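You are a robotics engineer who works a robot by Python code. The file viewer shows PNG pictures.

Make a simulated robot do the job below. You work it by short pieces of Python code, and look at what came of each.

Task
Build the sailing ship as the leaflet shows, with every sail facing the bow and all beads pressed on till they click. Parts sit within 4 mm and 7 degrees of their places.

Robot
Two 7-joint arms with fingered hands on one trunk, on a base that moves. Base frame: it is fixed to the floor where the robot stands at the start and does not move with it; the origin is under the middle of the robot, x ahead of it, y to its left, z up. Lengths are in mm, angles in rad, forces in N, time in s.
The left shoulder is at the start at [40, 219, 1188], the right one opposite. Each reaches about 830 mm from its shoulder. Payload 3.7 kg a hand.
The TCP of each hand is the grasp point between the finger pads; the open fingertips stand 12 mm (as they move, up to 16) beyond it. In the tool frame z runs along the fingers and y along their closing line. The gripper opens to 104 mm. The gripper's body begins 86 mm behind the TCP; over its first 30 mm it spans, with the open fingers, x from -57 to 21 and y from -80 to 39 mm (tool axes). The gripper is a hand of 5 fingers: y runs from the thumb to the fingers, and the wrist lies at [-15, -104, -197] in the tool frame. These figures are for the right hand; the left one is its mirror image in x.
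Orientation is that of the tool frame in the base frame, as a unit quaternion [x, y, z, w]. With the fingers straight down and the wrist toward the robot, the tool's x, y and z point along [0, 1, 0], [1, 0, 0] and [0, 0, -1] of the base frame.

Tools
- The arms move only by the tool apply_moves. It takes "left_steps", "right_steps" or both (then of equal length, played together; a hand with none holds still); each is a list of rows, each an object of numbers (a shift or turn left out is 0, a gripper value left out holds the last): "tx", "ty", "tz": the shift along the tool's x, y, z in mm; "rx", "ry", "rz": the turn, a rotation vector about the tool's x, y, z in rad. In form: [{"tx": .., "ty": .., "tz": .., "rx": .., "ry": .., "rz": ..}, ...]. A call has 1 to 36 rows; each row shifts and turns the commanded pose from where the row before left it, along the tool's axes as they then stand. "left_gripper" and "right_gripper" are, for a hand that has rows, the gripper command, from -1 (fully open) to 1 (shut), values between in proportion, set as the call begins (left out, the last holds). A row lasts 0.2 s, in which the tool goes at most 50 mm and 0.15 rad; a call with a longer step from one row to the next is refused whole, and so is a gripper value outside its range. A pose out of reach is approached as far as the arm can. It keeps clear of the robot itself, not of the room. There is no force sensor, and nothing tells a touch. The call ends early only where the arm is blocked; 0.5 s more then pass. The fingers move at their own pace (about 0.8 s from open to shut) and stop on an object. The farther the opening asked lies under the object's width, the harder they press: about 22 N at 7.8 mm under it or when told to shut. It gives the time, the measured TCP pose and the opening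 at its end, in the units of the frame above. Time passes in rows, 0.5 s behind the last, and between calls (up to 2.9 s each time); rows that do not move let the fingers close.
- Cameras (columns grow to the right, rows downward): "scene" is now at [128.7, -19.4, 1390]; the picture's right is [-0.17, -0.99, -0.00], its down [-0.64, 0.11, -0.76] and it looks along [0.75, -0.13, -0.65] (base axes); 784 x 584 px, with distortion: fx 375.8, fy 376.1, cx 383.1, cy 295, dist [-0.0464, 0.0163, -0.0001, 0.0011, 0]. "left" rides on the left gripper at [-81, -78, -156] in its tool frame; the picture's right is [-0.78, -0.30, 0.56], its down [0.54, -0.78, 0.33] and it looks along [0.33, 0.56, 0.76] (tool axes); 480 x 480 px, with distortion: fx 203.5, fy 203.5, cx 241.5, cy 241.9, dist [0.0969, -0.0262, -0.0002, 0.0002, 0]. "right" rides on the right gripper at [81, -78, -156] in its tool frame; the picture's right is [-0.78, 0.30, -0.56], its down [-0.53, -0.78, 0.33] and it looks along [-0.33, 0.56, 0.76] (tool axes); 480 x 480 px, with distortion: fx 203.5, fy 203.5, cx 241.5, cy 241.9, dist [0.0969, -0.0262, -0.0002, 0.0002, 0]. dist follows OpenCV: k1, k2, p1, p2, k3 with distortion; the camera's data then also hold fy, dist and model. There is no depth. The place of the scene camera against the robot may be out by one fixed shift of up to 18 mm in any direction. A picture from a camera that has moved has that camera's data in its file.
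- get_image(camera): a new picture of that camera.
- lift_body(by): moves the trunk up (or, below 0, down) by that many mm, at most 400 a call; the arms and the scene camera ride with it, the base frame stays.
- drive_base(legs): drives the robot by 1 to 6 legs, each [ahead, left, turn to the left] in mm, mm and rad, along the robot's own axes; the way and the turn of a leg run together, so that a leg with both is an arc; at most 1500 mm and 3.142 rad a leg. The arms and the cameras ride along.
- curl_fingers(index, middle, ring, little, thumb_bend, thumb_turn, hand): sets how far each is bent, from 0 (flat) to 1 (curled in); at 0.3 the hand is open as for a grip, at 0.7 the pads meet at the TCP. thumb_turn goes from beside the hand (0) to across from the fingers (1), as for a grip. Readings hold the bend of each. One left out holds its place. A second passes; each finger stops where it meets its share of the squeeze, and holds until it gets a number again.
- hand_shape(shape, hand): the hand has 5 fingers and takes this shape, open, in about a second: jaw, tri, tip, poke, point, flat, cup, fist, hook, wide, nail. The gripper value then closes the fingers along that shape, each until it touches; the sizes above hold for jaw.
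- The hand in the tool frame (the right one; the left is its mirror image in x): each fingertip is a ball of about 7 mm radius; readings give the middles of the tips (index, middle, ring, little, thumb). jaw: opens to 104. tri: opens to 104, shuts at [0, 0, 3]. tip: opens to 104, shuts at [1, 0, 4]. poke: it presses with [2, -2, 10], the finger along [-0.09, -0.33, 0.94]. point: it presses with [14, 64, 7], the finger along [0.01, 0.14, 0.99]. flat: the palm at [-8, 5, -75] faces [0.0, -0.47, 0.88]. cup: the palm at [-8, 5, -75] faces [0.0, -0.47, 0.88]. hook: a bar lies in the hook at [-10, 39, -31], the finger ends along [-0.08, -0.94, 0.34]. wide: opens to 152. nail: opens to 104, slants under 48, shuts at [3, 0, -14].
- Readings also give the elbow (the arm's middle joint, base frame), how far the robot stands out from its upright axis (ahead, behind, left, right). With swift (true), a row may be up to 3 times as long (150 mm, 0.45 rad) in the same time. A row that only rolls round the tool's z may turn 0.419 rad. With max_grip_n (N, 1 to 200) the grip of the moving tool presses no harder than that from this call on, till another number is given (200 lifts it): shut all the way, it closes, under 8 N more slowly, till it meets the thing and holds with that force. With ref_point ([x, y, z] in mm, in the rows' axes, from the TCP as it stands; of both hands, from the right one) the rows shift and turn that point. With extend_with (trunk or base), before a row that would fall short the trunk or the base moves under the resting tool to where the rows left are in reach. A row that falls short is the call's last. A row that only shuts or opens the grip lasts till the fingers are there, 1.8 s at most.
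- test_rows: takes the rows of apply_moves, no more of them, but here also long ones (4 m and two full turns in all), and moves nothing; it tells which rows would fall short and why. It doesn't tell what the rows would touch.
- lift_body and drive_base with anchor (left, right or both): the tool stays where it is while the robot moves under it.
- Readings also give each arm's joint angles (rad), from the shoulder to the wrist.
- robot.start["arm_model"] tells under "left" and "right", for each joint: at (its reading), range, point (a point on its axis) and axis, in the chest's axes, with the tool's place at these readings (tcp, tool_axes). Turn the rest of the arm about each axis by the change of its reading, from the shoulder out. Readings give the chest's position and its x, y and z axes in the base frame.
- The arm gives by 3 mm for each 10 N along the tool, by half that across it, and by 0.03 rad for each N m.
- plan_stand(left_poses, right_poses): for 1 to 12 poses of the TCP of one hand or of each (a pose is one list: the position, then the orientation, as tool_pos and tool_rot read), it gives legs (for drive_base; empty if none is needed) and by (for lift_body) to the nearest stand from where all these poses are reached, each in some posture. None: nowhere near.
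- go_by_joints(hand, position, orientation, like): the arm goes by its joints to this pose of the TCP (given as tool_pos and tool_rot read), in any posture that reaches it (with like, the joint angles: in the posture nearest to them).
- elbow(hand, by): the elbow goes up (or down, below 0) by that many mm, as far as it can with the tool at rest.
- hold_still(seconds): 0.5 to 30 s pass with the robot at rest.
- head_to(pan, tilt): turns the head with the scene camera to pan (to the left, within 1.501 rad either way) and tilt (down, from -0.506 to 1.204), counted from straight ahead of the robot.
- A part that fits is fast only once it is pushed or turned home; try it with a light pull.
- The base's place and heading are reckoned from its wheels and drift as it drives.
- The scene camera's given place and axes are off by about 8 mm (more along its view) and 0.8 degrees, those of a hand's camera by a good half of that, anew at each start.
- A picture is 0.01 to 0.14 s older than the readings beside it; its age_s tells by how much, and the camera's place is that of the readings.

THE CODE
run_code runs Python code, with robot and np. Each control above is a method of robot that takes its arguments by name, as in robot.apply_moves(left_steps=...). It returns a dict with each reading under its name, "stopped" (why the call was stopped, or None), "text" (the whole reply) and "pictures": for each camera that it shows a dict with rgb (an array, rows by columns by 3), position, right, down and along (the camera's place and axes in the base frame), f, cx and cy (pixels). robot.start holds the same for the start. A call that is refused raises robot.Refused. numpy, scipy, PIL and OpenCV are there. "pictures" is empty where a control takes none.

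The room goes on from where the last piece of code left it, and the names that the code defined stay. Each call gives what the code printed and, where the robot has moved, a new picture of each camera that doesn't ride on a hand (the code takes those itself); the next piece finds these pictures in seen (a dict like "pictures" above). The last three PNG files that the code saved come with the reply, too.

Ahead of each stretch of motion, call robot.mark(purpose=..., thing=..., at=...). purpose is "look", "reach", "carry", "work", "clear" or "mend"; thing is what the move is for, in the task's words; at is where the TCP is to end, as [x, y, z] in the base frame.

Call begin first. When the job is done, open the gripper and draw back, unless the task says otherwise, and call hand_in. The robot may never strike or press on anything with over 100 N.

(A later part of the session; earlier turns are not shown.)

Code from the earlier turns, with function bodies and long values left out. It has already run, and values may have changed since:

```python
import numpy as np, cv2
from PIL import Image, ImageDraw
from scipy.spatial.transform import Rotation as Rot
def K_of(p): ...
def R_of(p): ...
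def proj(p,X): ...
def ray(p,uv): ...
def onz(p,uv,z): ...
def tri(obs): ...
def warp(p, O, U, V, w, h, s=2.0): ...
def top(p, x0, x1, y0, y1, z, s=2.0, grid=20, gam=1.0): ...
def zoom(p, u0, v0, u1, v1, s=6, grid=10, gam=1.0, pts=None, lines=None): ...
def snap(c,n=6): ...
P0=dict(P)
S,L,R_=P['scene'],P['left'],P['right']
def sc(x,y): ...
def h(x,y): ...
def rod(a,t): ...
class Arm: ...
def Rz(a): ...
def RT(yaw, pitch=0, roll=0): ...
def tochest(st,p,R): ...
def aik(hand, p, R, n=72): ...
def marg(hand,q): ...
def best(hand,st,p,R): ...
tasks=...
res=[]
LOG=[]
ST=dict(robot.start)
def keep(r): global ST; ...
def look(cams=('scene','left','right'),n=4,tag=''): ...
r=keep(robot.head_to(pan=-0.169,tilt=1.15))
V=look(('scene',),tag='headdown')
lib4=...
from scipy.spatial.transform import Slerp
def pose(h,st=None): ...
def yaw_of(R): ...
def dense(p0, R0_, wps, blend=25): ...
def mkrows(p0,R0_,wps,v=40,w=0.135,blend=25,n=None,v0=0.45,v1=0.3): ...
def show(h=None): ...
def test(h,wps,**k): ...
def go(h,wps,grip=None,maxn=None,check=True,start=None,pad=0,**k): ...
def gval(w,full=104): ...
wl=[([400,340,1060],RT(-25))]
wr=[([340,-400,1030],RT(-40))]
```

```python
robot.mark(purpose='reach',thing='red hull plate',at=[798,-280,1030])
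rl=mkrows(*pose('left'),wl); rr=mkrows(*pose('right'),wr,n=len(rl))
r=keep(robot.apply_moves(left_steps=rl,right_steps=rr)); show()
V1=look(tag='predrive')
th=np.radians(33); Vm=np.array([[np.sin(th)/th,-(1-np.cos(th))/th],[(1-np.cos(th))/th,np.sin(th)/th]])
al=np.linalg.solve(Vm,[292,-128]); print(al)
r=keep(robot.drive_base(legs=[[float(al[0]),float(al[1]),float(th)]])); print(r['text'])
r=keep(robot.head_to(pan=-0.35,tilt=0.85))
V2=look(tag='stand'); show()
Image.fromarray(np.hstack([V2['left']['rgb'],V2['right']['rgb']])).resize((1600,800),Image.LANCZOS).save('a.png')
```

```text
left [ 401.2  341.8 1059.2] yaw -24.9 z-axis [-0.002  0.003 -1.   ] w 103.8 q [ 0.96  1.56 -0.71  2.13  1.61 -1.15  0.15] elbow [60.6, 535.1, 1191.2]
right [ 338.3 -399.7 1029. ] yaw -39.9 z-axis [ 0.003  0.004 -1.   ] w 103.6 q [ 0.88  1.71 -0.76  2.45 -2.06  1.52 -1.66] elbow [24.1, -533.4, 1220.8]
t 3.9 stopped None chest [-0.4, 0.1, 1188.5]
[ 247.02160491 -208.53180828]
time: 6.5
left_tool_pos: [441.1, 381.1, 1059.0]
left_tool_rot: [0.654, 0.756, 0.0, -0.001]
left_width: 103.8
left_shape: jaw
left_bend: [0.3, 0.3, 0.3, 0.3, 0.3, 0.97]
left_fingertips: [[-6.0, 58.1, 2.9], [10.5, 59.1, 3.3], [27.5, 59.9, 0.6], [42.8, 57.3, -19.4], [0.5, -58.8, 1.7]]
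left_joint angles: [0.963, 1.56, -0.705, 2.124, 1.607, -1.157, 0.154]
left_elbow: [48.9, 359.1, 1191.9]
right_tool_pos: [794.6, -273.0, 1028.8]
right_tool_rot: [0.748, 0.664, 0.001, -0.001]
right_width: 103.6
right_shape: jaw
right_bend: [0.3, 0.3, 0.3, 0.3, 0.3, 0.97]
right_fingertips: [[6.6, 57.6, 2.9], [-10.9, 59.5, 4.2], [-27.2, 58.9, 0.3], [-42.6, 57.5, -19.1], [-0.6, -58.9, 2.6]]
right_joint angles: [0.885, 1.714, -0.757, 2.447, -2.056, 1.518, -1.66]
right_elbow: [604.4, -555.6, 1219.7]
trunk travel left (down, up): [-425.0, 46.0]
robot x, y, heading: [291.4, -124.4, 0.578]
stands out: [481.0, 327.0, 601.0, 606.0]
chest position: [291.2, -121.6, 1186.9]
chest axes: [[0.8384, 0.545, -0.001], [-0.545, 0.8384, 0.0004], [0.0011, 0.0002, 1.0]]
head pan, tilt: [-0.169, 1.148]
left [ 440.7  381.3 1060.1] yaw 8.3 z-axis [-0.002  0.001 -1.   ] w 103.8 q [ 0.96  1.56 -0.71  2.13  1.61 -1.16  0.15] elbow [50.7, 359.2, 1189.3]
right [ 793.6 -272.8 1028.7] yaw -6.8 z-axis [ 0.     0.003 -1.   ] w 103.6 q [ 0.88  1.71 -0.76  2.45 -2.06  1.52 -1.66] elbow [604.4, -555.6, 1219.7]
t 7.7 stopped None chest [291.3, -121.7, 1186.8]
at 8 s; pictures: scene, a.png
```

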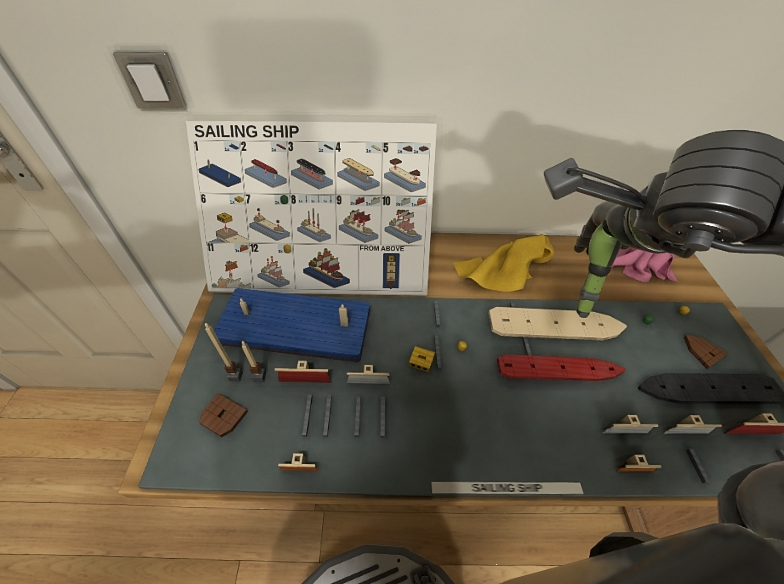

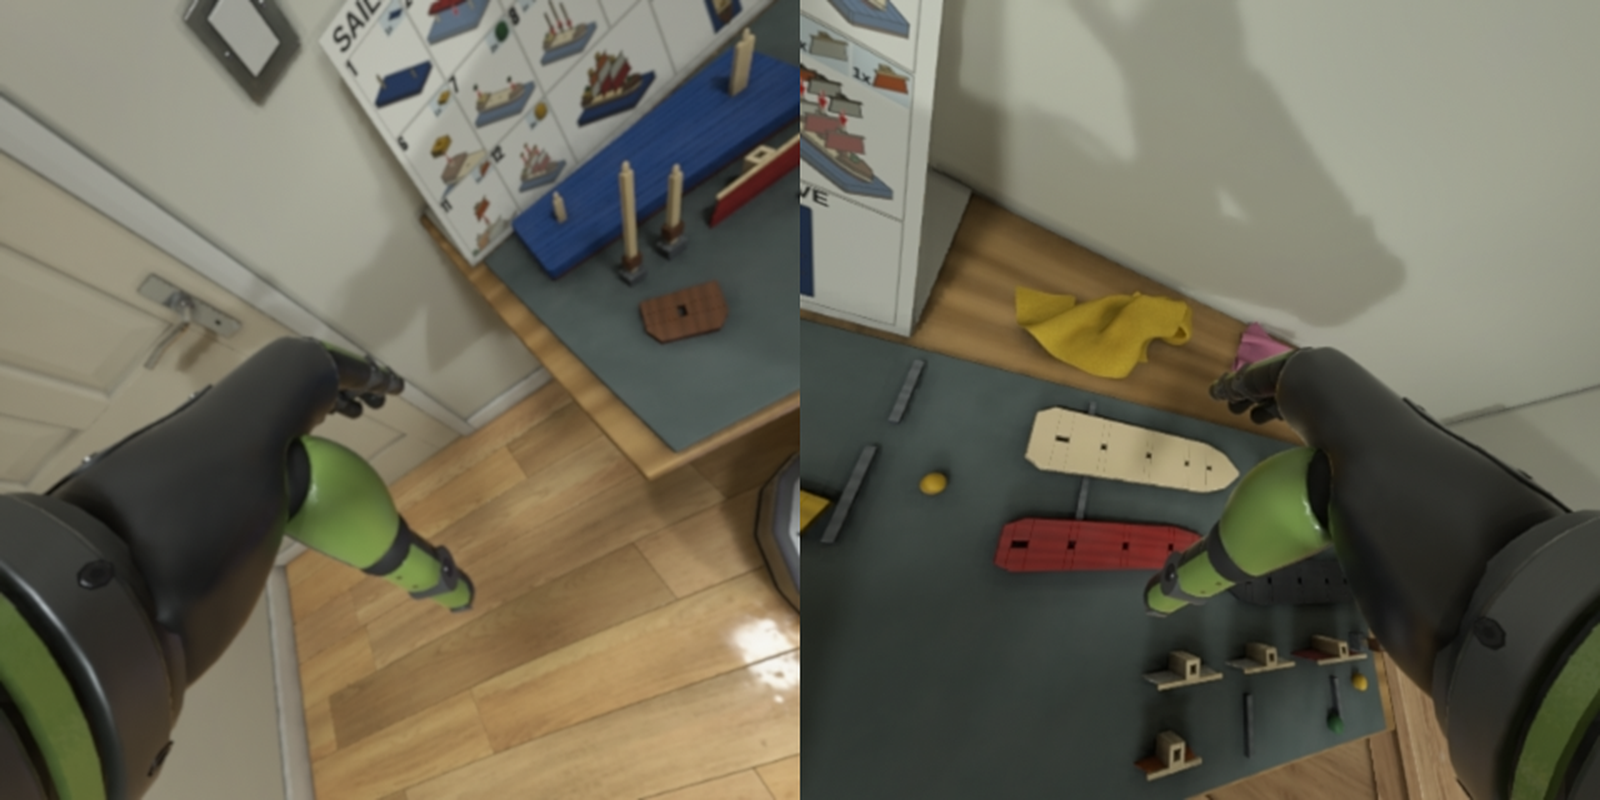

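```python
Sx=snap('scene',16)
from PIL import ImageFilter
zoom(Sx,185,135,440,300,s=7,grid=0).filter(ImageFilter.UnsharpMask(7,90,0)).save('a.png')
zoom(V1['left'],0,0,480,480,s=2,grid=0).save('b.png')
```

```text
at 8 s; pictures: a.png, b.png
```

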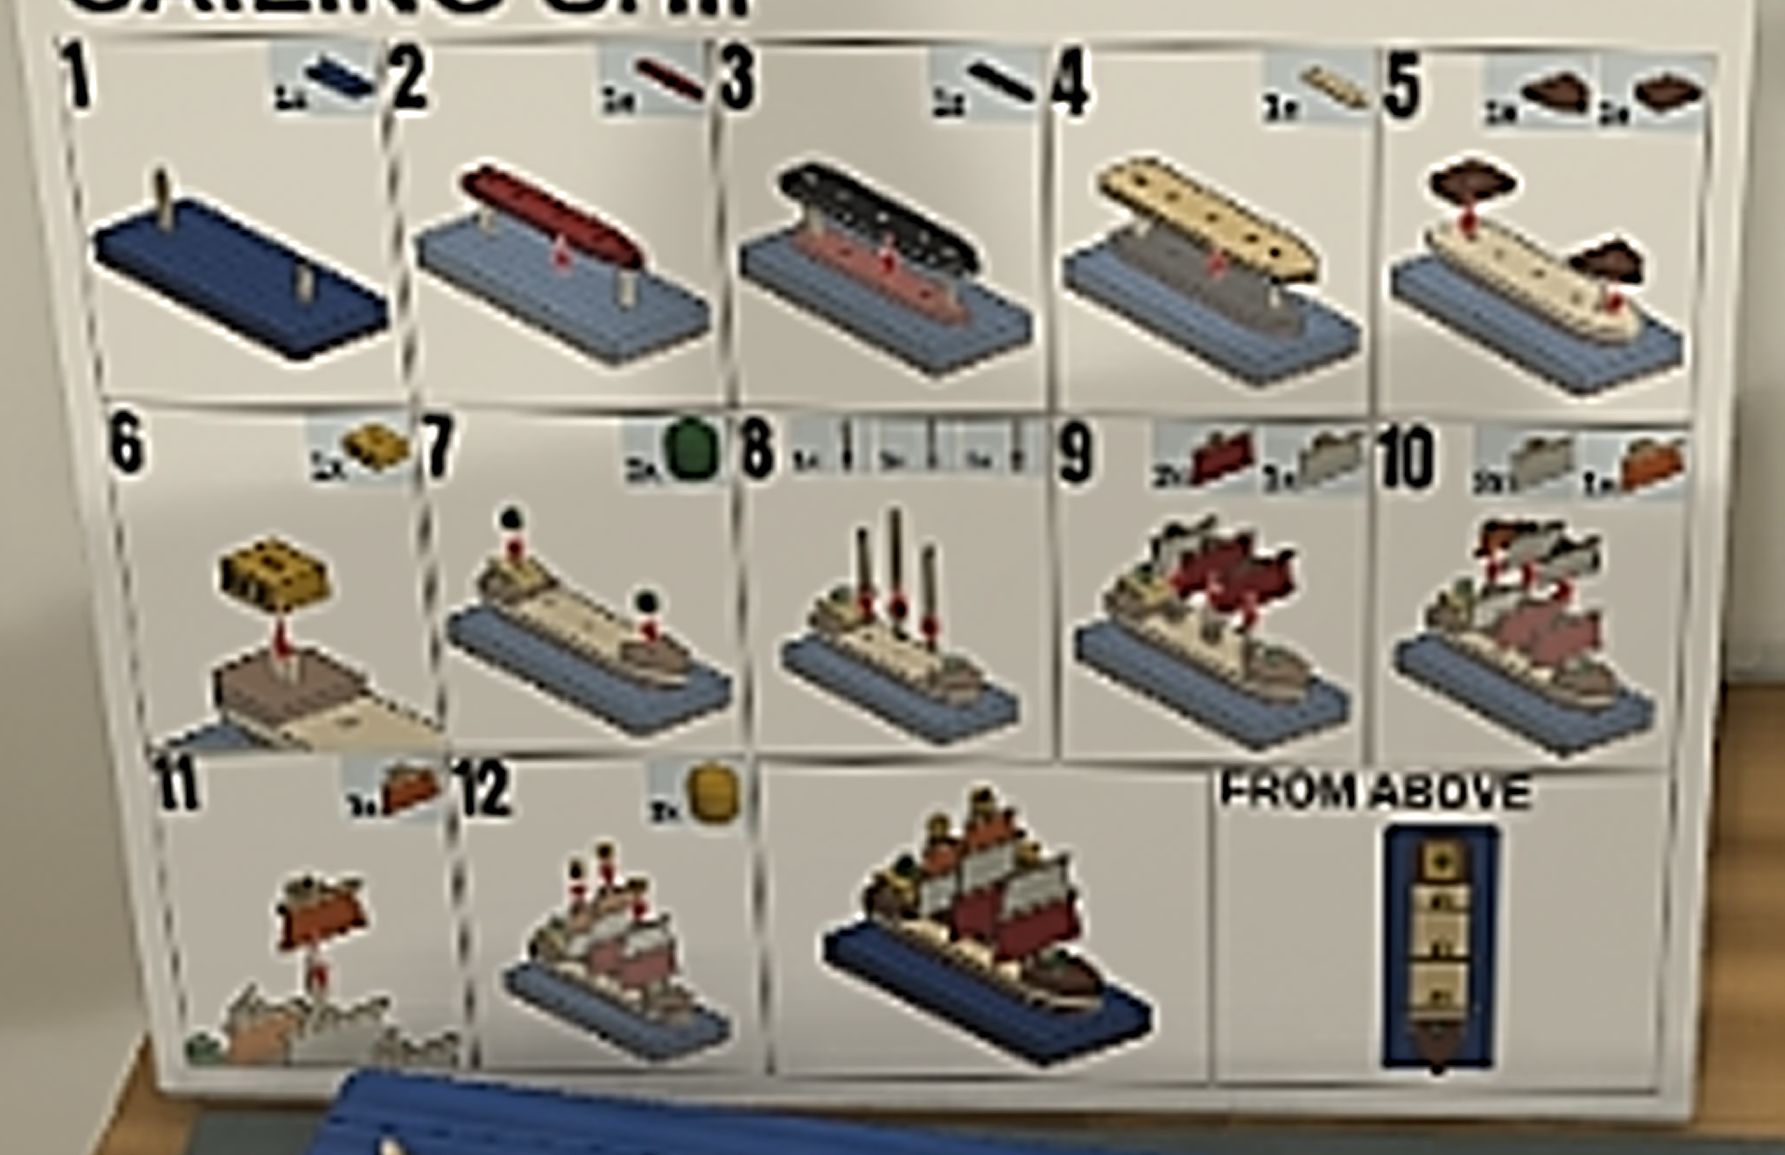

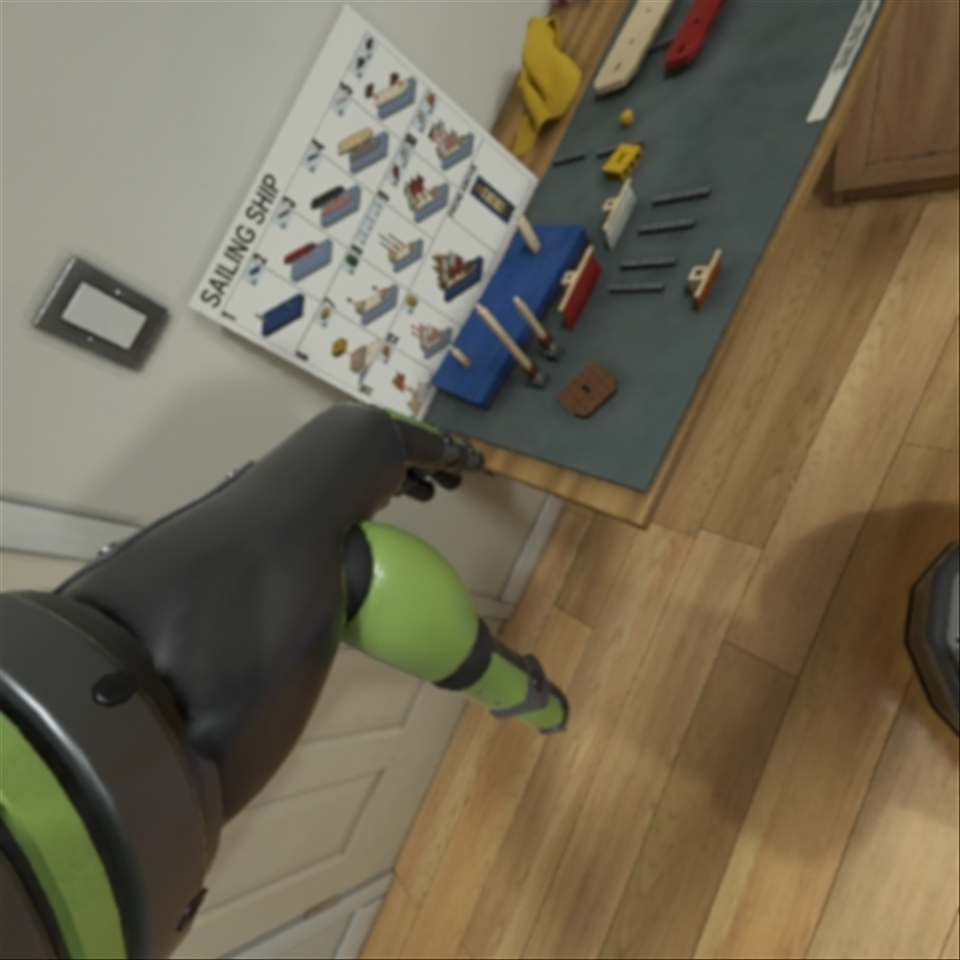

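```python
lib5=r'''
import scipy.sparse as sp
CAL=dict(right=np.zeros(6),left=np.zeros(6),scene=np.zeros(6),shift=np.zeros(3),odo=np.zeros(3))
DIMG={}
def epoch(p): return 0 if p['st']['robot x, y, heading'][0]<100 else 1
def cal(p,C=None,d=None):
    C=C or CAL
    if 'raw' in p: p=p['raw']
    if d is None: d=DIMG.get(p.get('id'),np.zeros(6))
    Rw=R_of(p).T; o=np.array(p['position'],float); m=C[p['cam']]
    o=o+Rw@m[:3]+d[:3]; Rw=Rot.from_rotvec(d[3:]/1000).as_matrix()@Rw@Rot.from_rotvec(m[3:]/1000).as_matrix()
    if p['cam']=='scene': o=o+Rz(np.degrees(p['st']['robot x, y, heading'][2]))@C['shift']
    if epoch(p)==0:
        Q=Rz(np.degrees(C['odo'][2]/1000)); o=Q@o+[C['odo'][0],C['odo'][1],0]; Rw=Q@Rw
    q=dict(p); q.update(position=o,right=Rw[:,0],down=Rw[:,1],along=Rw[:,2],raw=p); return q
LM=[]  # landmarks: dict(X,U,V,half,obs={img:uv},plane)
def BA(verbose=True,sig=0.35,extra=None):
    ids=sorted({i for l in LM for i in l['obs'] if len(l['obs'])>1}); ii={k:j for j,k in enumerate(ids)}
    ls=[l for l in LM if len(l['obs'])>1]
    names=['right','left','scene','shift','odo']; sz=[6,6,6,3,3]; off=np.r_[0,np.cumsum(sz)]
    nc=24; ni=len(ids); nl=len(ls)
    c=np.r_[np.concatenate([CAL[n] for n in names]),np.concatenate([DIMG.get(i,np.zeros(6)) for i in ids])]
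    X=np.array([l['X'] for l in ls],float)
    prior=np.r_[[3,3,4,6,6,6]*2,[5,5,8,10,10,10],[9,9,9],[10,10,20],np.tile([.45,.45,.45,1.2,1.2,1.2],ni)]
    OB={i:([k for k,l in enumerate(ls) if i in l['obs']],np.array([l['obs'][i] for l in ls if i in l['obs']])) for i in ids}
    def unpack(c): return {n:c[off[k]:off[k+1]] for k,n in enumerate(names)}
    N=len(c)
    for it in range(12):
        rows=[];cols=[];vals=[];res=[];r0=0;raw={}
        for i in ids:
            ks,uv=OB[i]; ks=np.array(ks); sl=slice(nc+6*ii[i],nc+6*ii[i]+6)
            f=lambda c,X: proj(cal(LOG[i],unpack(c),c[sl]),X[ks])
            u0=f(c,X); e=(u0-uv); raw[i]=e
            en=np.linalg.norm(e,axis=1); s_=sig*(max(1,8-it*2) if it<4 else 1)
            w=np.repeat(1/sig/np.sqrt(1+(en/(1.5*s_))**2),2)
            rr=r0+np.arange(2*len(ks)); cam=LOG[i]['cam']; k=names.index(cam)
            js=list(range(off[k],off[k+1]))+list(range(sl.start,sl.stop))+([18,19,20] if cam=='scene' else [])+([21,22,23] if epoch(LOG[i])==0 else [])
            for j in js:
                c2=c.copy(); c2[j]+=0.05; rows.append(rr); cols.append(np.full(len(rr),j)); vals.append(w*((f(c2,X)-u0).ravel()/0.05))
            for a in range(3):
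                X2=X.copy(); X2[:,a]+=0.05; rows.append(rr); cols.append(np.repeat(N+3*ks+a,2)); vals.append(w*((f(c,X2)-u0).ravel()/0.05))
            res.append(w*e.ravel()); r0+=2*len(ks)
        rows.append(r0+np.arange(N)); cols.append(np.arange(N)); vals.append(1/prior); res.append(c/prior); r0+=N
        # weak pull of each point to its first guess
        X0=np.array([l.get('X0',l['X']) for l in ls]); sx=np.array([l.get('sx',[100,100,100]) for l in ls],float)
        rows.append(r0+np.arange(3*nl)); cols.append(N+np.arange(3*nl)); vals.append((1/sx).ravel()); res.append(((X-X0)/sx).ravel()); r0+=3*nl
        J=sp.csr_matrix((np.concatenate(vals),(np.concatenate(rows),np.concatenate(cols))),shape=(r0,N+3*nl)); e=np.concatenate(res)
        H=(J.T@J).tocsc(); dx=-sp.linalg.spsolve(H,J.T@e); c=c+dx[:N]; X=X+dx[N:].reshape(-1,3)
    for n,v in unpack(c).items(): CAL[n]=v.copy()
    for i in ids: DIMG[i]=c[nc+6*ii[i]:nc+6*ii[i]+6].copy()
    for l,x in zip(ls,X): l['X']=x
    if verbose:
        lu=sp.linalg.splu(H); E=np.zeros((N+3*nl,24)); E[:24]=np.eye(24); sd=np.sqrt(np.diag(lu.solve(E)[:24]))
        for k,n in enumerate(names): print(n,np.round(CAL[n],1),'+-',np.round(sd[off[k]:off[k+1]],1))
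        print(' '.join('%d%s:n%d,%.2f,d%.1f/%.1f'%(i,LOG[i]['cam'][0],len(raw[i]),np.median(np.linalg.norm(raw[i],axis=1)),np.linalg.norm(DIMG[i][:3]),np.linalg.norm(DIMG[i][3:])) for i in ids))
    return raw
def gray(p):
    r=p.get('raw',p)
    if 'g' not in r: r['g']=np.log(cv2.cvtColor(r['rgb'],cv2.COLOR_RGB2GRAY).astype(np.float32)+25)
    return r['g']
def handmask(p):
    m=np.ones((480,480),np.uint8)
    poly=np.array([(479,300),(430,290),(330,200),(290,200),(235,225),(245,260),(262,285),(195,350),(205,380),(260,370),(320,340),(385,420),(395,479),(479,479)])
    if p['cam']=='left': poly[:,0]=483-poly[:,0]
    cv2.fillPoly(m,[poly],0); return m
def patch(p,X,U,V,n,step):
    a=(np.arange(-n,n+1))*step; G=X+a[None,:,None]*U+a[:,None,None]*V
    if ((X-p['position'])@p['along'])<0.45*np.linalg.norm(X-p['position']): return None
    uv=proj(p,G).astype(np.float32); g=gray(p)
    if uv.min()<1 or uv[...,0].max()>g.shape[1]-2 or uv[...,1].max()>g.shape[0]-2: return None
    if p['cam']!='scene' and handmask(p)[int(uv[n,n,1]),int(uv[n,n,0])]==0: return None
    return cv2.remap(g,uv[...,0],uv[...,1],cv2.INTER_CUBIC)
def mmpx(p,X,U,V):
    u=proj(p,np.array([X,X+U,X+V])); s=np.linalg.svd(u[1:]-u[0])[1]; return 1/max(s[1],1e-6)
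def match(l,i,search,thr=0.8):
    pr=cal(LOG[l['ref']]); p=cal(LOG[i]); U,V=l['U'],l['V']; Nn=np.cross(U,V)
    d=ray(pr,l['obs'][l['ref']]); X=pr['position']+d*((l['X']-pr['position'])@Nn)/(d@Nn)
    m0,m1=mmpx(pr,X,U,V),mmpx(p,X,U,V)
    if m1>l['half']/2.5: return None
    step=l['half']/14; ns=int(np.ceil(search/step))+1
    A=patch(pr,X,U,V,14,step); B=patch(p,X,U,V,14+ns,step)
    if A is None or B is None: return None
    sA=0.6*np.sqrt(max(m1*m1-m0*m0,0))/step+0.5; sB=0.6*np.sqrt(max(m0*m0-m1*m1,0))/step+0.5
    A=cv2.GaussianBlur(A,(0,0),sA); B=cv2.GaussianBlur(B,(0,0),sB)
    c=cv2.matchTemplate(B-B.mean(),A-A.mean(),cv2.TM_CCOEFF_NORMED); r,k=np.unravel_index(np.argmax(c),c.shape)
    if c[r,k]<thr or min(r,k)==0 or max(r,k)==2*ns: return None
    w=c[r-1:r+2,k-1:k+2]; g=np.array([w[1,2]-w[1,0],w[2,1]-w[0,1]])/2
    Hh=np.array([[w[1,2]+w[1,0]-2*w[1,1],(w[2,2]+w[0,0]-w[0,2]-w[2,0])/4],[(w[2,2]+w[0,0]-w[0,2]-w[2,0])/4,w[2,1]+w[0,1]-2*w[1,1]]])
    ev=np.linalg.eigvalsh(-Hh)
    if ev[0]<0.12*ev[1]: return None
    s=-np.linalg.solve(Hh,g)
    if np.abs(s).max()>1: return None
    return proj(p,X+U*(k-ns+s[0])*step+V*(r-ns+s[1])*step)
def seed(i,O,U,V,w,h_,half,nmax,plane,q=0.03,s=None):
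    p=cal(LOG[i]); s=s or 10/half
    im=cv2.cvtColor(warp(p,O,U,V,w,h_,s),cv2.COLOR_RGB2GRAY)
    pts=cv2.goodFeaturesToTrack(np.log(im.astype(np.float32)+25),nmax,q,half*s*0.9,blockSize=9); n=0
    for c,r in pts[:,0]:
        X=np.array(O)+c/s*np.array(U)+r/s*np.array(V)
        if patch(p,X,np.array(U),np.array(V),2,half/2) is None: continue
        LM.append(dict(X=X,X0=X.copy(),U=np.array(U,float),V=np.array(V,float),half=half,ref=i,obs={i:proj(p,X)},plane=plane)); n+=1
    return n
def rematch(ids,search,thr=0.85,planes=None):
    for l in LM:
        if 'ref' not in l or (planes and l['plane'] not in planes): continue
        for i in ids:
            if i==l['ref']: continue
            uv=match(l,i,search*(2 if l['plane']=='floor' else 1),thr)
            if uv is None: l['obs'].pop(i,None)
            else: l['obs'][i]=uv
'''
open('lib5.py','w').write(lib5); exec(lib5)
import scipy.sparse.linalg
print([(p['id'],p['cam'],p['tag']) for p in LOG])
def man(obs):
    X,e=tri([(cal(LOG[i]),uv) for i,uv in obs.items()]); LM.append(dict(X=X,X0=X.copy(),obs={i:np.array(uv,float) for i,uv in obs.items()},plane='man')); return LM[-1]
k=0.6
TL=man({0:sc(38,148),1:h(307,497),5:(96,151.5),7:(187,121),8:(319*k,41*k)})
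TR=man({0:sc(637,69),1:h(587,130),5:(173,2),7:(436,124)})
BR=man({0:sc(712,447),1:h(790,403),2:h(388,297),5:(270.5,91.5),7:(428,295),9:(110*k,335*k),3:(344,52)})
BL=man({0:sc(165,572),1:h(527,663),7:(207,292),8:(474*k,264*k),3:(144,104)})
FL=man({0:sc(176,996),1:h(702,964),5:(322,245),7:(139,488),8:(678*k,450*k),3:(178,241)})
man({0:sc(825,509),1:h(930,404),2:h(407,407),3:(388,77),5:(313.5,59),7:(462,346),9:(133*k,483*k)})
man({0:sc(1475,502),3:(636,77),9:(559*k,683*k)})
man({0:sc(865,766),1:h(1148,633),2:h(206,597),7:(431,493)})
BA(sig=1.0)
for l in LM: print(np.round(l['X'],1))
```

```text
[(0, 'scene', 'start'), (1, 'left', 'start'), (2, 'right', 'start'), (3, 'scene', 'headdown'), (4, 'scene', 'predrive'), (5, 'left', 'predrive'), (6, 'right', 'predrive'), (7, 'scene', 'stand'), (8, 'left', 'stand'), (9, 'right', 'stand')]
right [ 0.7 -1.8  1.4 -0.4  0.9  3.9] +- [2.6 2.4 3.  4.4 4.9 4.6]
left [-0.5  0.3  2.3  3.  -2.3 -1.6] +- [2.4 2.3 2.8 3.7 4.2 3.3]
scene [ 2.4  1.4  8.8 -1.9  9.  -7.9] +- [4.3 3.7 3.6 5.  4.1 2.9]
shift [-4.9 -5.   4.6] +- [4.4 4.9 5.1]
odo [ 0.4 -2.2 -1.4] +- [1.6 2.5 3. ]
0s:n8,0.29,d0.2/1.1 1l:n7,0.36,d0.1/0.3 2r:n3,0.76,d0.0/0.1 3s:n5,0.50,d0.1/0.6 5l:n5,0.37,d0.1/0.3 7s:n7,0.45,d0.1/0.5 8l:n3,0.04,d0.1/0.2 9r:n3,0.34,d0.0/0.1
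[ 947.6  365.5 1091.7]
[1033.2  -46.  1093.2]
[885.3 -78.1 833.2]
[792.  330.4 835.8]
[457.8 242.2 833.2]
[ 776.1 -153.1  845. ]
[ 706.3 -656.9  845.1]
[ 543.9 -137.4  832.4]
at 8 s; pictures: none, as the robot has not moved
```

```python
nz=lambda v:np.array(v,float)/np.linalg.norm(v)
LU=nz(TR['X']-TL['X']+BR['X']-BL['X']); LV=BL['X']-TL['X']+BR['X']-TR['X']; LV=nz(LV-LU*(LV@LU)); print(LU,LV)
nman=len(LM)
ex=np.array([0,-1.,0]); ey=np.array([-1.,0,0])
print(seed(7,TL['X'],LU,LV,420,300,16,110,'leaf'))
print(seed(7,[1000,330,839],ex,ey,1000,570,14,120,'table',q=0.02))
print(seed(0,[1000,-300,839],ex,ey,420,450,16,30,'table',q=0.02))
print(seed(3,[1050,700,0],ex,ey,1400,800,40,70,'floor',q=0.003))
print(seed(8,[1000,1100,0],ex,ey,900,800,50,40,'floor',q=0.003))
print(seed(7,[1000,600,0],ex,ey,1000,400,40,20,'floor',q=0.003))
ids=list(range(10))
rematch(ids,8,0.85); raw=BA()
def prune(th=1.2):
    for l in LM:
        if 'ref' not in l: continue
        for i in list(l['obs']):
            if i!=l['ref'] and np.linalg.norm(proj(cal(LOG[i]),l['X'])-l['obs'][i])>th: del l['obs'][i]
        if len(l['obs'])<2: l['X']=l['X0'].copy()
prune(2); rematch(ids,5,0.85); raw=BA(False); prune(1.0)
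for l in LM[:nman]: l['obs0']=l['obs']; l['obs']={}
raw=BA()
for pl in ('leaf','table','floor'):
    X=np.array([l['X'] for l in LM if l['plane']==pl and len(l['obs'])>2]); print(pl,len(X),np.round(np.percentile(X[:,2],[10,25,50,75,90]),1))
```

```text
[ 0.21312678 -0.97702375 -0.00125331] [-0.50445998 -0.10894355 -0.85653455]
110
112
30
70
30
20
right [ 1.8 -1.9  1.4 -2.4 -6.8  9.3] +- [1.6 1.3 1.9 1.6 1.8 1.6]
left [-0.7  1.4  4.7  2.1 -0.2 -1.2] +- [1.5 1.3 1.9 1.5 1.5 1.6]
scene [ 3.5  0.5 12.1 -3.4  9.7 -8.7] +- [3.5 1.3 1.5 1.3 1.5 1.6]
shift [-6.2 -0.9  4.3] +- [2.  3.3 2.7]
odo [ 0.7 -2.8  0.3] +- [0.7 1.  1. ]
0s:n164,0.09,d0.5/1.4 1l:n132,0.12,d0.4/1.5 2r:n66,0.13,d0.4/1.6 3s:n126,0.08,d0.2/0.9 4s:n111,0.08,d0.3/0.8 5l:n140,0.10,d0.2/1.0 6r:n41,0.11,d0.6/1.5 7s:n177,0.10,d0.6/1.4 8l:n52,0.08,d0.4/0.8 9r:n13,0.12,d0.5/0.9
right [ 2.  -1.8  1.3 -1.8 -6.8  8.7] +- [1.6 1.3 1.9 1.6 1.8 1.6]
left [-0.4  1.9  4.5  2.2 -0.6 -1.8] +- [1.5 1.2 1.9 1.4 1.5 1.6]
scene [ 4.3  0.6 11.9 -2.9  9.5 -9.4] +- [3.5 1.3 1.5 1.3 1.5 1.6]
shift [-6.3 -0.3  4.2] +- [1.9 3.3 2.7]
odo [ 0.6 -2.9  0.1] +- [0.7 1.  1. ]
0s:n169,0.09,d0.6/1.3 1l:n122,0.13,d0.3/1.7 2r:n72,0.10,d0.4/1.6 3s:n143,0.08,d0.2/0.8 4s:n145,0.09,d0.3/0.7 5l:n147,0.10,d0.2/1.1 6r:n44,0.11,d0.6/1.5 7s:n172,0.11,d0.7/1.4 8l:n52,0.08,d0.4/0.8 9r:n13,0.12,d0.5/1.0
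leaf 108 [ 869.5  904.3  970.6 1025.1 1065.3]
table 70 [835.4 843.4 848.1 858.2 872.9]
floor 44 [-9.6 -5.4 -4.  -1.8  1.2]
at 8 s; pictures: none, as the robot has not moved
```

```python
for l in LM:
    if l['plane']=='floor': l['sx']=[100,100,3]
BA()
C_=lambda i: cal(LOG[i])
def stack(ims,horizontal=True):
    W=sum(i.width for i in ims) if horizontal else max(i.width for i in ims); H=max(i.height for i in ims) if horizontal else sum(i.height for i in ims)
    o=Image.new('RGB',(W,H)); t=0
    for i in ims:
        o.paste(i,(t,0) if horizontal else (0,t)); t+=i.width if horizontal else i.height
    return o
stack([top(C_(i),710,930,-460,-170,847,s=3,gam=0.7) for i in (7,9)]).save('a.png')
zoom(C_(7),195,280,400,400,s=8,gam=0.8).save('b.png')
```

```text
right [ 2.5 -2.1  0.1 -1.9 -7.1  8.8] +- [1.5 1.2 1.6 1.6 1.7 1.6]
left [-1.1  1.3  3.3  2.  -0.4 -1.7] +- [1.4 1.1 1.7 1.4 1.5 1.6]
scene [ 4.6  0.6 11.8 -3.   9.1 -9.3] +- [3.5 1.3 1.5 1.2 1.5 1.6]
shift [-6.  -0.3  5.1] +- [1.9 3.3 2.6]
odo [ 1.  -3.   0.3] +- [0.7 1.  1. ]
0s:n169,0.09,d0.6/1.3 1l:n122,0.13,d0.4/1.9 2r:n72,0.11,d0.4/1.6 3s:n143,0.08,d0.2/0.8 4s:n145,0.08,d0.3/0.7 5l:n147,0.10,d0.2/1.3 6r:n44,0.12,d0.6/1.4 7s:n172,0.11,d0.7/1.5 8l:n52,0.08,d0.4/0.8 9r:n13,0.13,d0.5/0.9
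at 8 s; pictures: a.png, b.png
```

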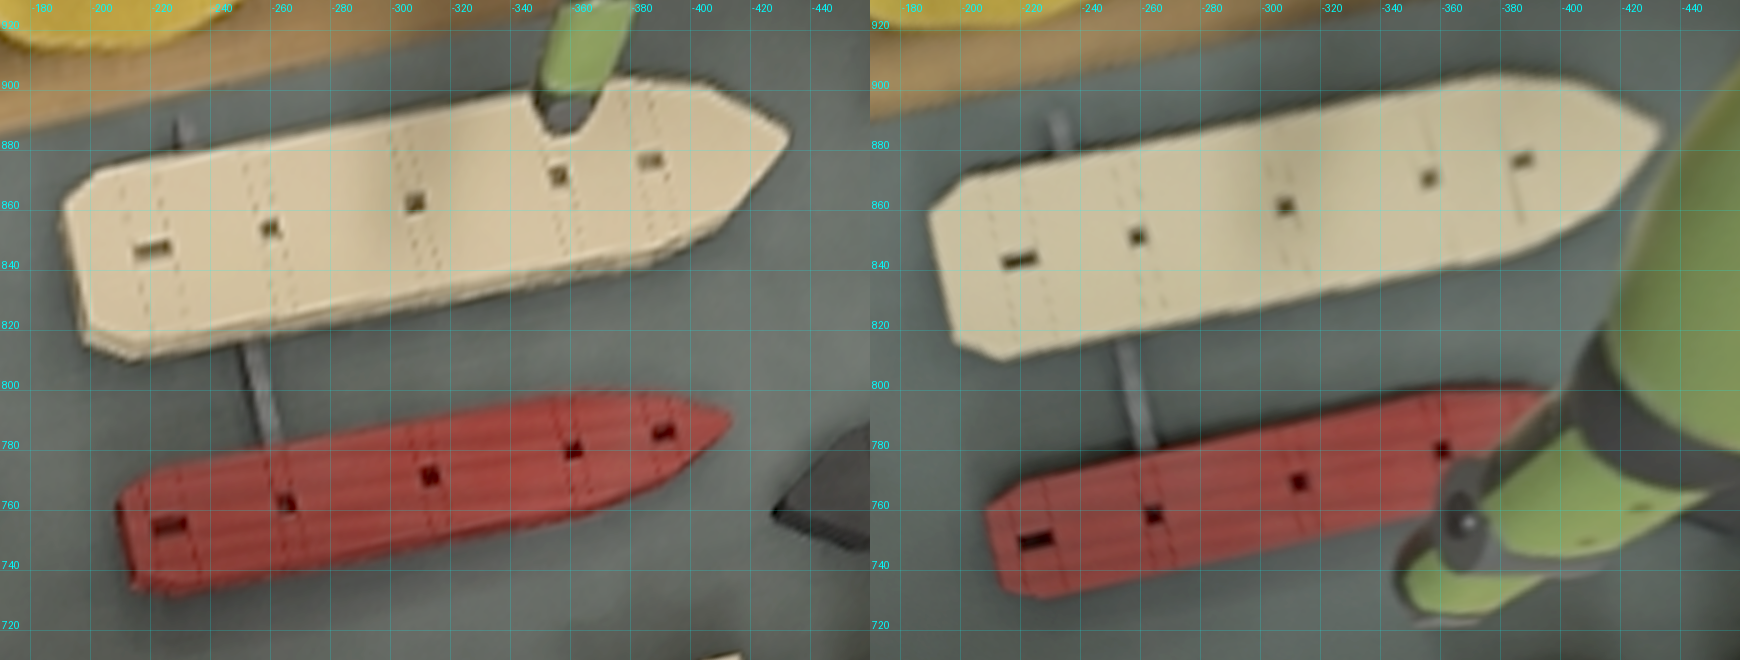

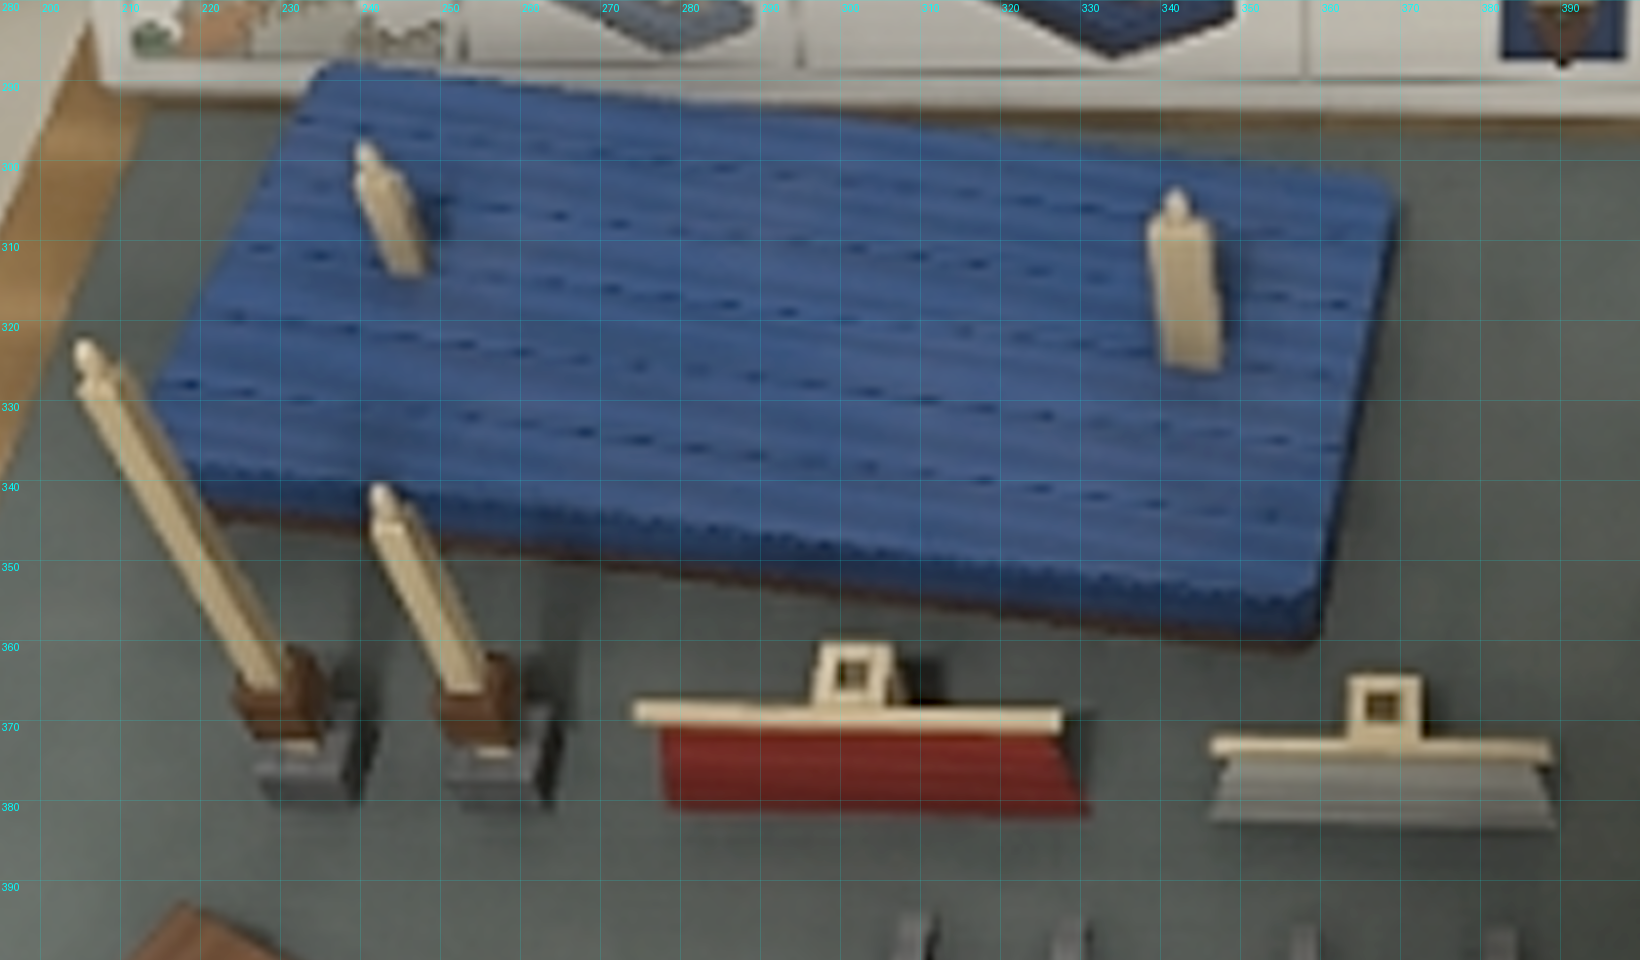

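```python
lib6=r'''
def blob(p,X,r=9,sign=-1,U=(1,0,0),V=(0,1,0),rv=None,frac=0.35):
    # centroid of a dark (sign -1) or bright blob on a plane; returns pixel
    U=np.array(U,float);V=np.array(V,float); X=np.array(X,float); st=0.25; rv=rv or r
    from scipy import ndimage as ndi
    for it in range(3):
        a=np.arange(-r,r+.01,st); b=np.arange(-rv,rv+.01,st); G=X+a[None,:,None]*U+b[:,None,None]*V
        uv=proj(p,G).astype(np.float32); g=cv2.remap(p['rgb'].astype(np.float32).mean(2),uv[...,0],uv[...,1],cv2.INTER_CUBIC)*sign
        g=g-np.median(g); wgt=np.exp(-(a[None,:]**2/r**2+b[:,None]**2/rv**2)*1.0)
        k=np.unravel_index(np.argmax(g*wgt),g.shape); m=g>frac*g[k]; lab,_=ndi.label(m); w=(lab==lab[k])*(np.minimum(g,0.8*g[k])-frac*g[k])
        X=X+U*(w*a[None,:]).sum()/w.sum()+V*(w*b[:,None]).sum()/w.sum()
    return proj(p,X)
def triblob(ids,X,verbose=True,**k):
    X=np.array(X,float)
    for it in range(2):
        obs=[(C_(i),blob(C_(i),X,**k)) for i in ids]; X,e=tri(obs)
    if verbose: print(np.round(X,1),[tuple(map(float,x)) for x in e])
    return X
'''
open('lib6.py','w').write(lib6); exec(lib6)
for nm,pts in (('red',[(753,-225,850),(760,-265,849),(770,-313,848),(780,-361,847)]),('tan',[(845,-220,850),(852,-260,849),(862,-308,848),(871,-356,847),(876,-387,846)])):
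    print(nm)
    for X in pts: triblob([0,7,9,3],X,r=11)
print('pins'); 
for uv7,others in (((240.5,298.3),{8:(559*k,192*k)}),((341.9,304.2),{8:(749*k,30*k)})):
    print(tri([(C_(7),uv7)]+[(C_(i),u) for i,u in others.items()]))
stack([zoom(C_(8),310,100,360,150,s=12),zoom(C_(8),420,10,470,60,s=12),zoom(C_(2),30,45,80,95,s=12)]).save('a.png')
```

```text
red
[ 749.3 -224.4  855.1] [(0.1, -0.1), (0.0, 0.0), (0.1, 0.0), (-0.1, 0.1)]
[ 757.9 -263.4  853.2] [(-0.1, -0.1), (-0.2, 0.1), (0.3, 0.1), (0.0, 0.1)]
[ 768.9 -311.8  850.3] [(-0.0, -0.0), (-0.1, 0.0), (0.1, -0.0), (0.1, -0.0)]
[ 779.8 -360.5  847.6] [(0.0, 0.0), (-0.2, -0.2), (0.1, 0.1), (0.1, 0.0)]
tan
[ 840.9 -219.2  854. ] [(0.0, -0.1), (-0.1, 0.0), (0.1, 0.0), (0.0, 0.0)]
[ 849.1 -257.9  852.5] [(0.2, 0.0), (-0.2, -0.0), (-0.0, -0.0), (-0.0, -0.0)]
[ 859.9 -307.   850.1] [(0.2, 0.0), (-0.1, -0.2), (-0.2, -0.0), (0.0, -0.0)]
[ 870.3 -355.9  847.9] [(0.0, -0.1), (0.0, 0.2), (0.0, -0.1), (-0.1, 0.0)]
[ 876.8 -387.4  846.4] [(0.1, -0.1), (-0.1, 0.1), (-0.1, -0.0), (0.0, 0.0)]
pins
(array([740.26617872, 216.96632281, 901.15087603]), [array([0.2, 1.1]), array([-0.7, -0.7])])
(array([758.50288923,  47.57658877, 913.48695693]), [array([0.1, 1.1]), array([-0.9, -0.8])])
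at 8 s; pictures: a.png
```

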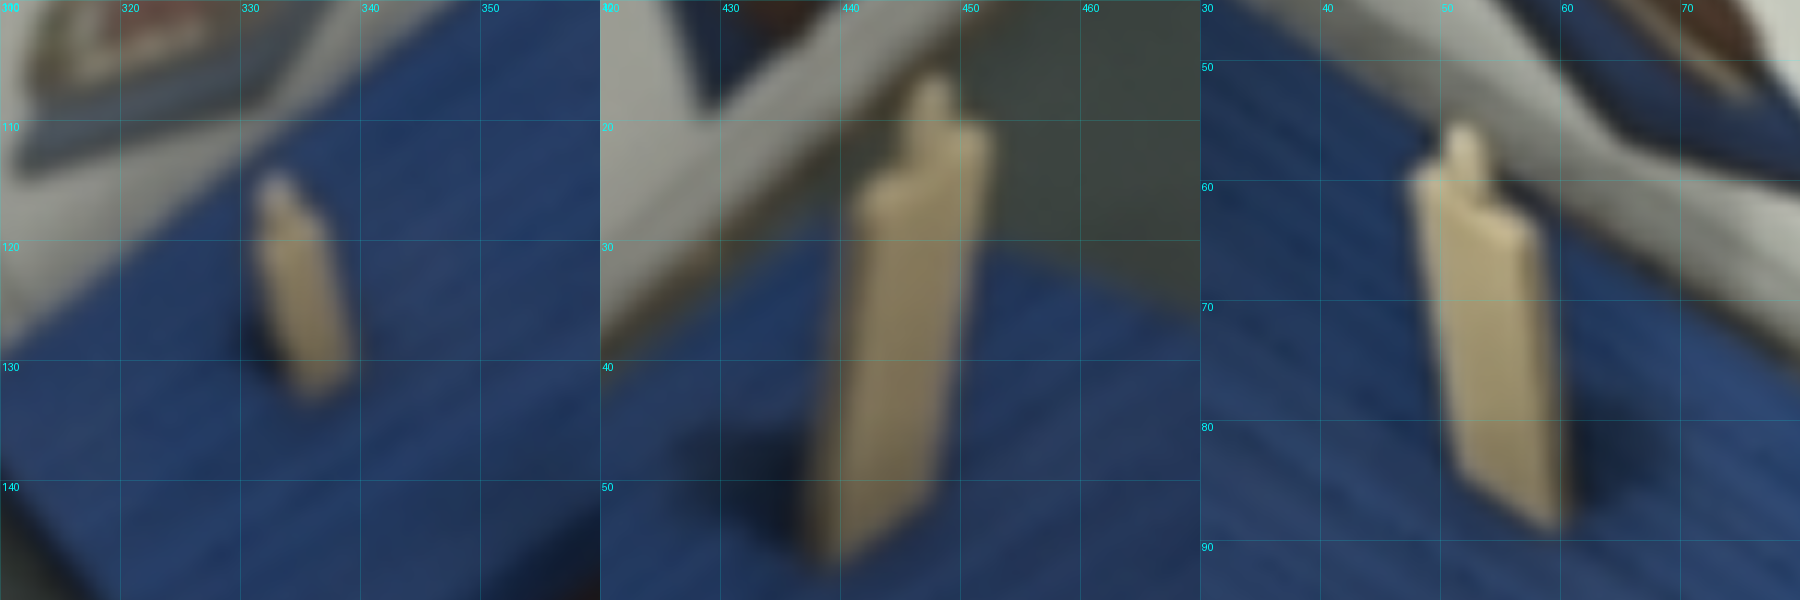

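```python
def frame_xz(xa,up=(0,0,1)):
    x=nz(xa); z=-(np.array(up,float)-x*(np.array(up,float)@x)); z=nz(z); return np.c_[x,np.cross(z,x),z]
a_red=nz(np.array([779.8,-360.5,847.6])-[749.3,-224.4,855.1]); Rg=frame_xz(a_red); print(yaw_of(Rg))
pg=np.array([768.0,-307.5,853.5])
w1=[([780,-295,985],RT(-90))]; w2=[(pg+[0,0,60],Rg)]
test('right',w1+w2+[(pg,Rg)])
robot.mark(purpose='reach',thing='red hull plate',at=pg.tolist())
keep(robot.hand_shape(shape='tri',hand='right'))
go('right',w1,grip=gval(64)); V=look(('scene','right'),tag='turn90'); print(ST['right_fingertips'])
go('right',w2); V3=look(('scene','right'),tag='prered'); print(ST['right_fingertips'])
Image.fromarray(np.hstack([V['right']['rgb'],V3['right']['rgb']])).resize((1600,800),Image.LANCZOS).save('a.png')
```

```text
-167.3687114195911
24 rows: every row is in reach
right fingertips at the last pose, as now bent (base frame): [[713.0, -326.0, 852.0], [708.0, -310.0, 852.0], [704.0, -294.0, 856.0], [703.0, -279.0, 876.0], [826.0, -295.0, 853.0]]
right [ 779.4 -295.   985.6] yaw -89.9 z-axis [ 0.002 -0.004 -1.   ] w 63.2 q [ 2.11  1.23 -2.21  2.13 -1.6   2.02 -0.18] elbow [695.1, -473.1, 1238.5]
t 12.8 stopped None chest [292.6, -121.3, 1186.3]
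[[8.1, 37.7, 3.7], [-9.1, 38.7, 4.9], [-24.6, -6.7, -54.2], [-36.3, -8.4, -61.9], [0.4, -39.3, 2.2]]
right [ 767.3 -308.   914.2] yaw -167.3 z-axis [-0.01   0.052 -0.999] w 63.2 q [ 1.85  1.34 -2.16  1.71 -1.11  1.72  0.65] elbow [685.5, -490.7, 1205.0]
t 15.7 stopped None chest [292.6, -121.7, 1190.7]
[[8.1, 37.7, 3.7], [-9.1, 38.7, 4.9], [-24.6, -6.7, -54.2], [-36.3, -8.4, -61.9], [0.4, -39.3, 2.2]]
at 16 s; pictures: scene, a.png
```

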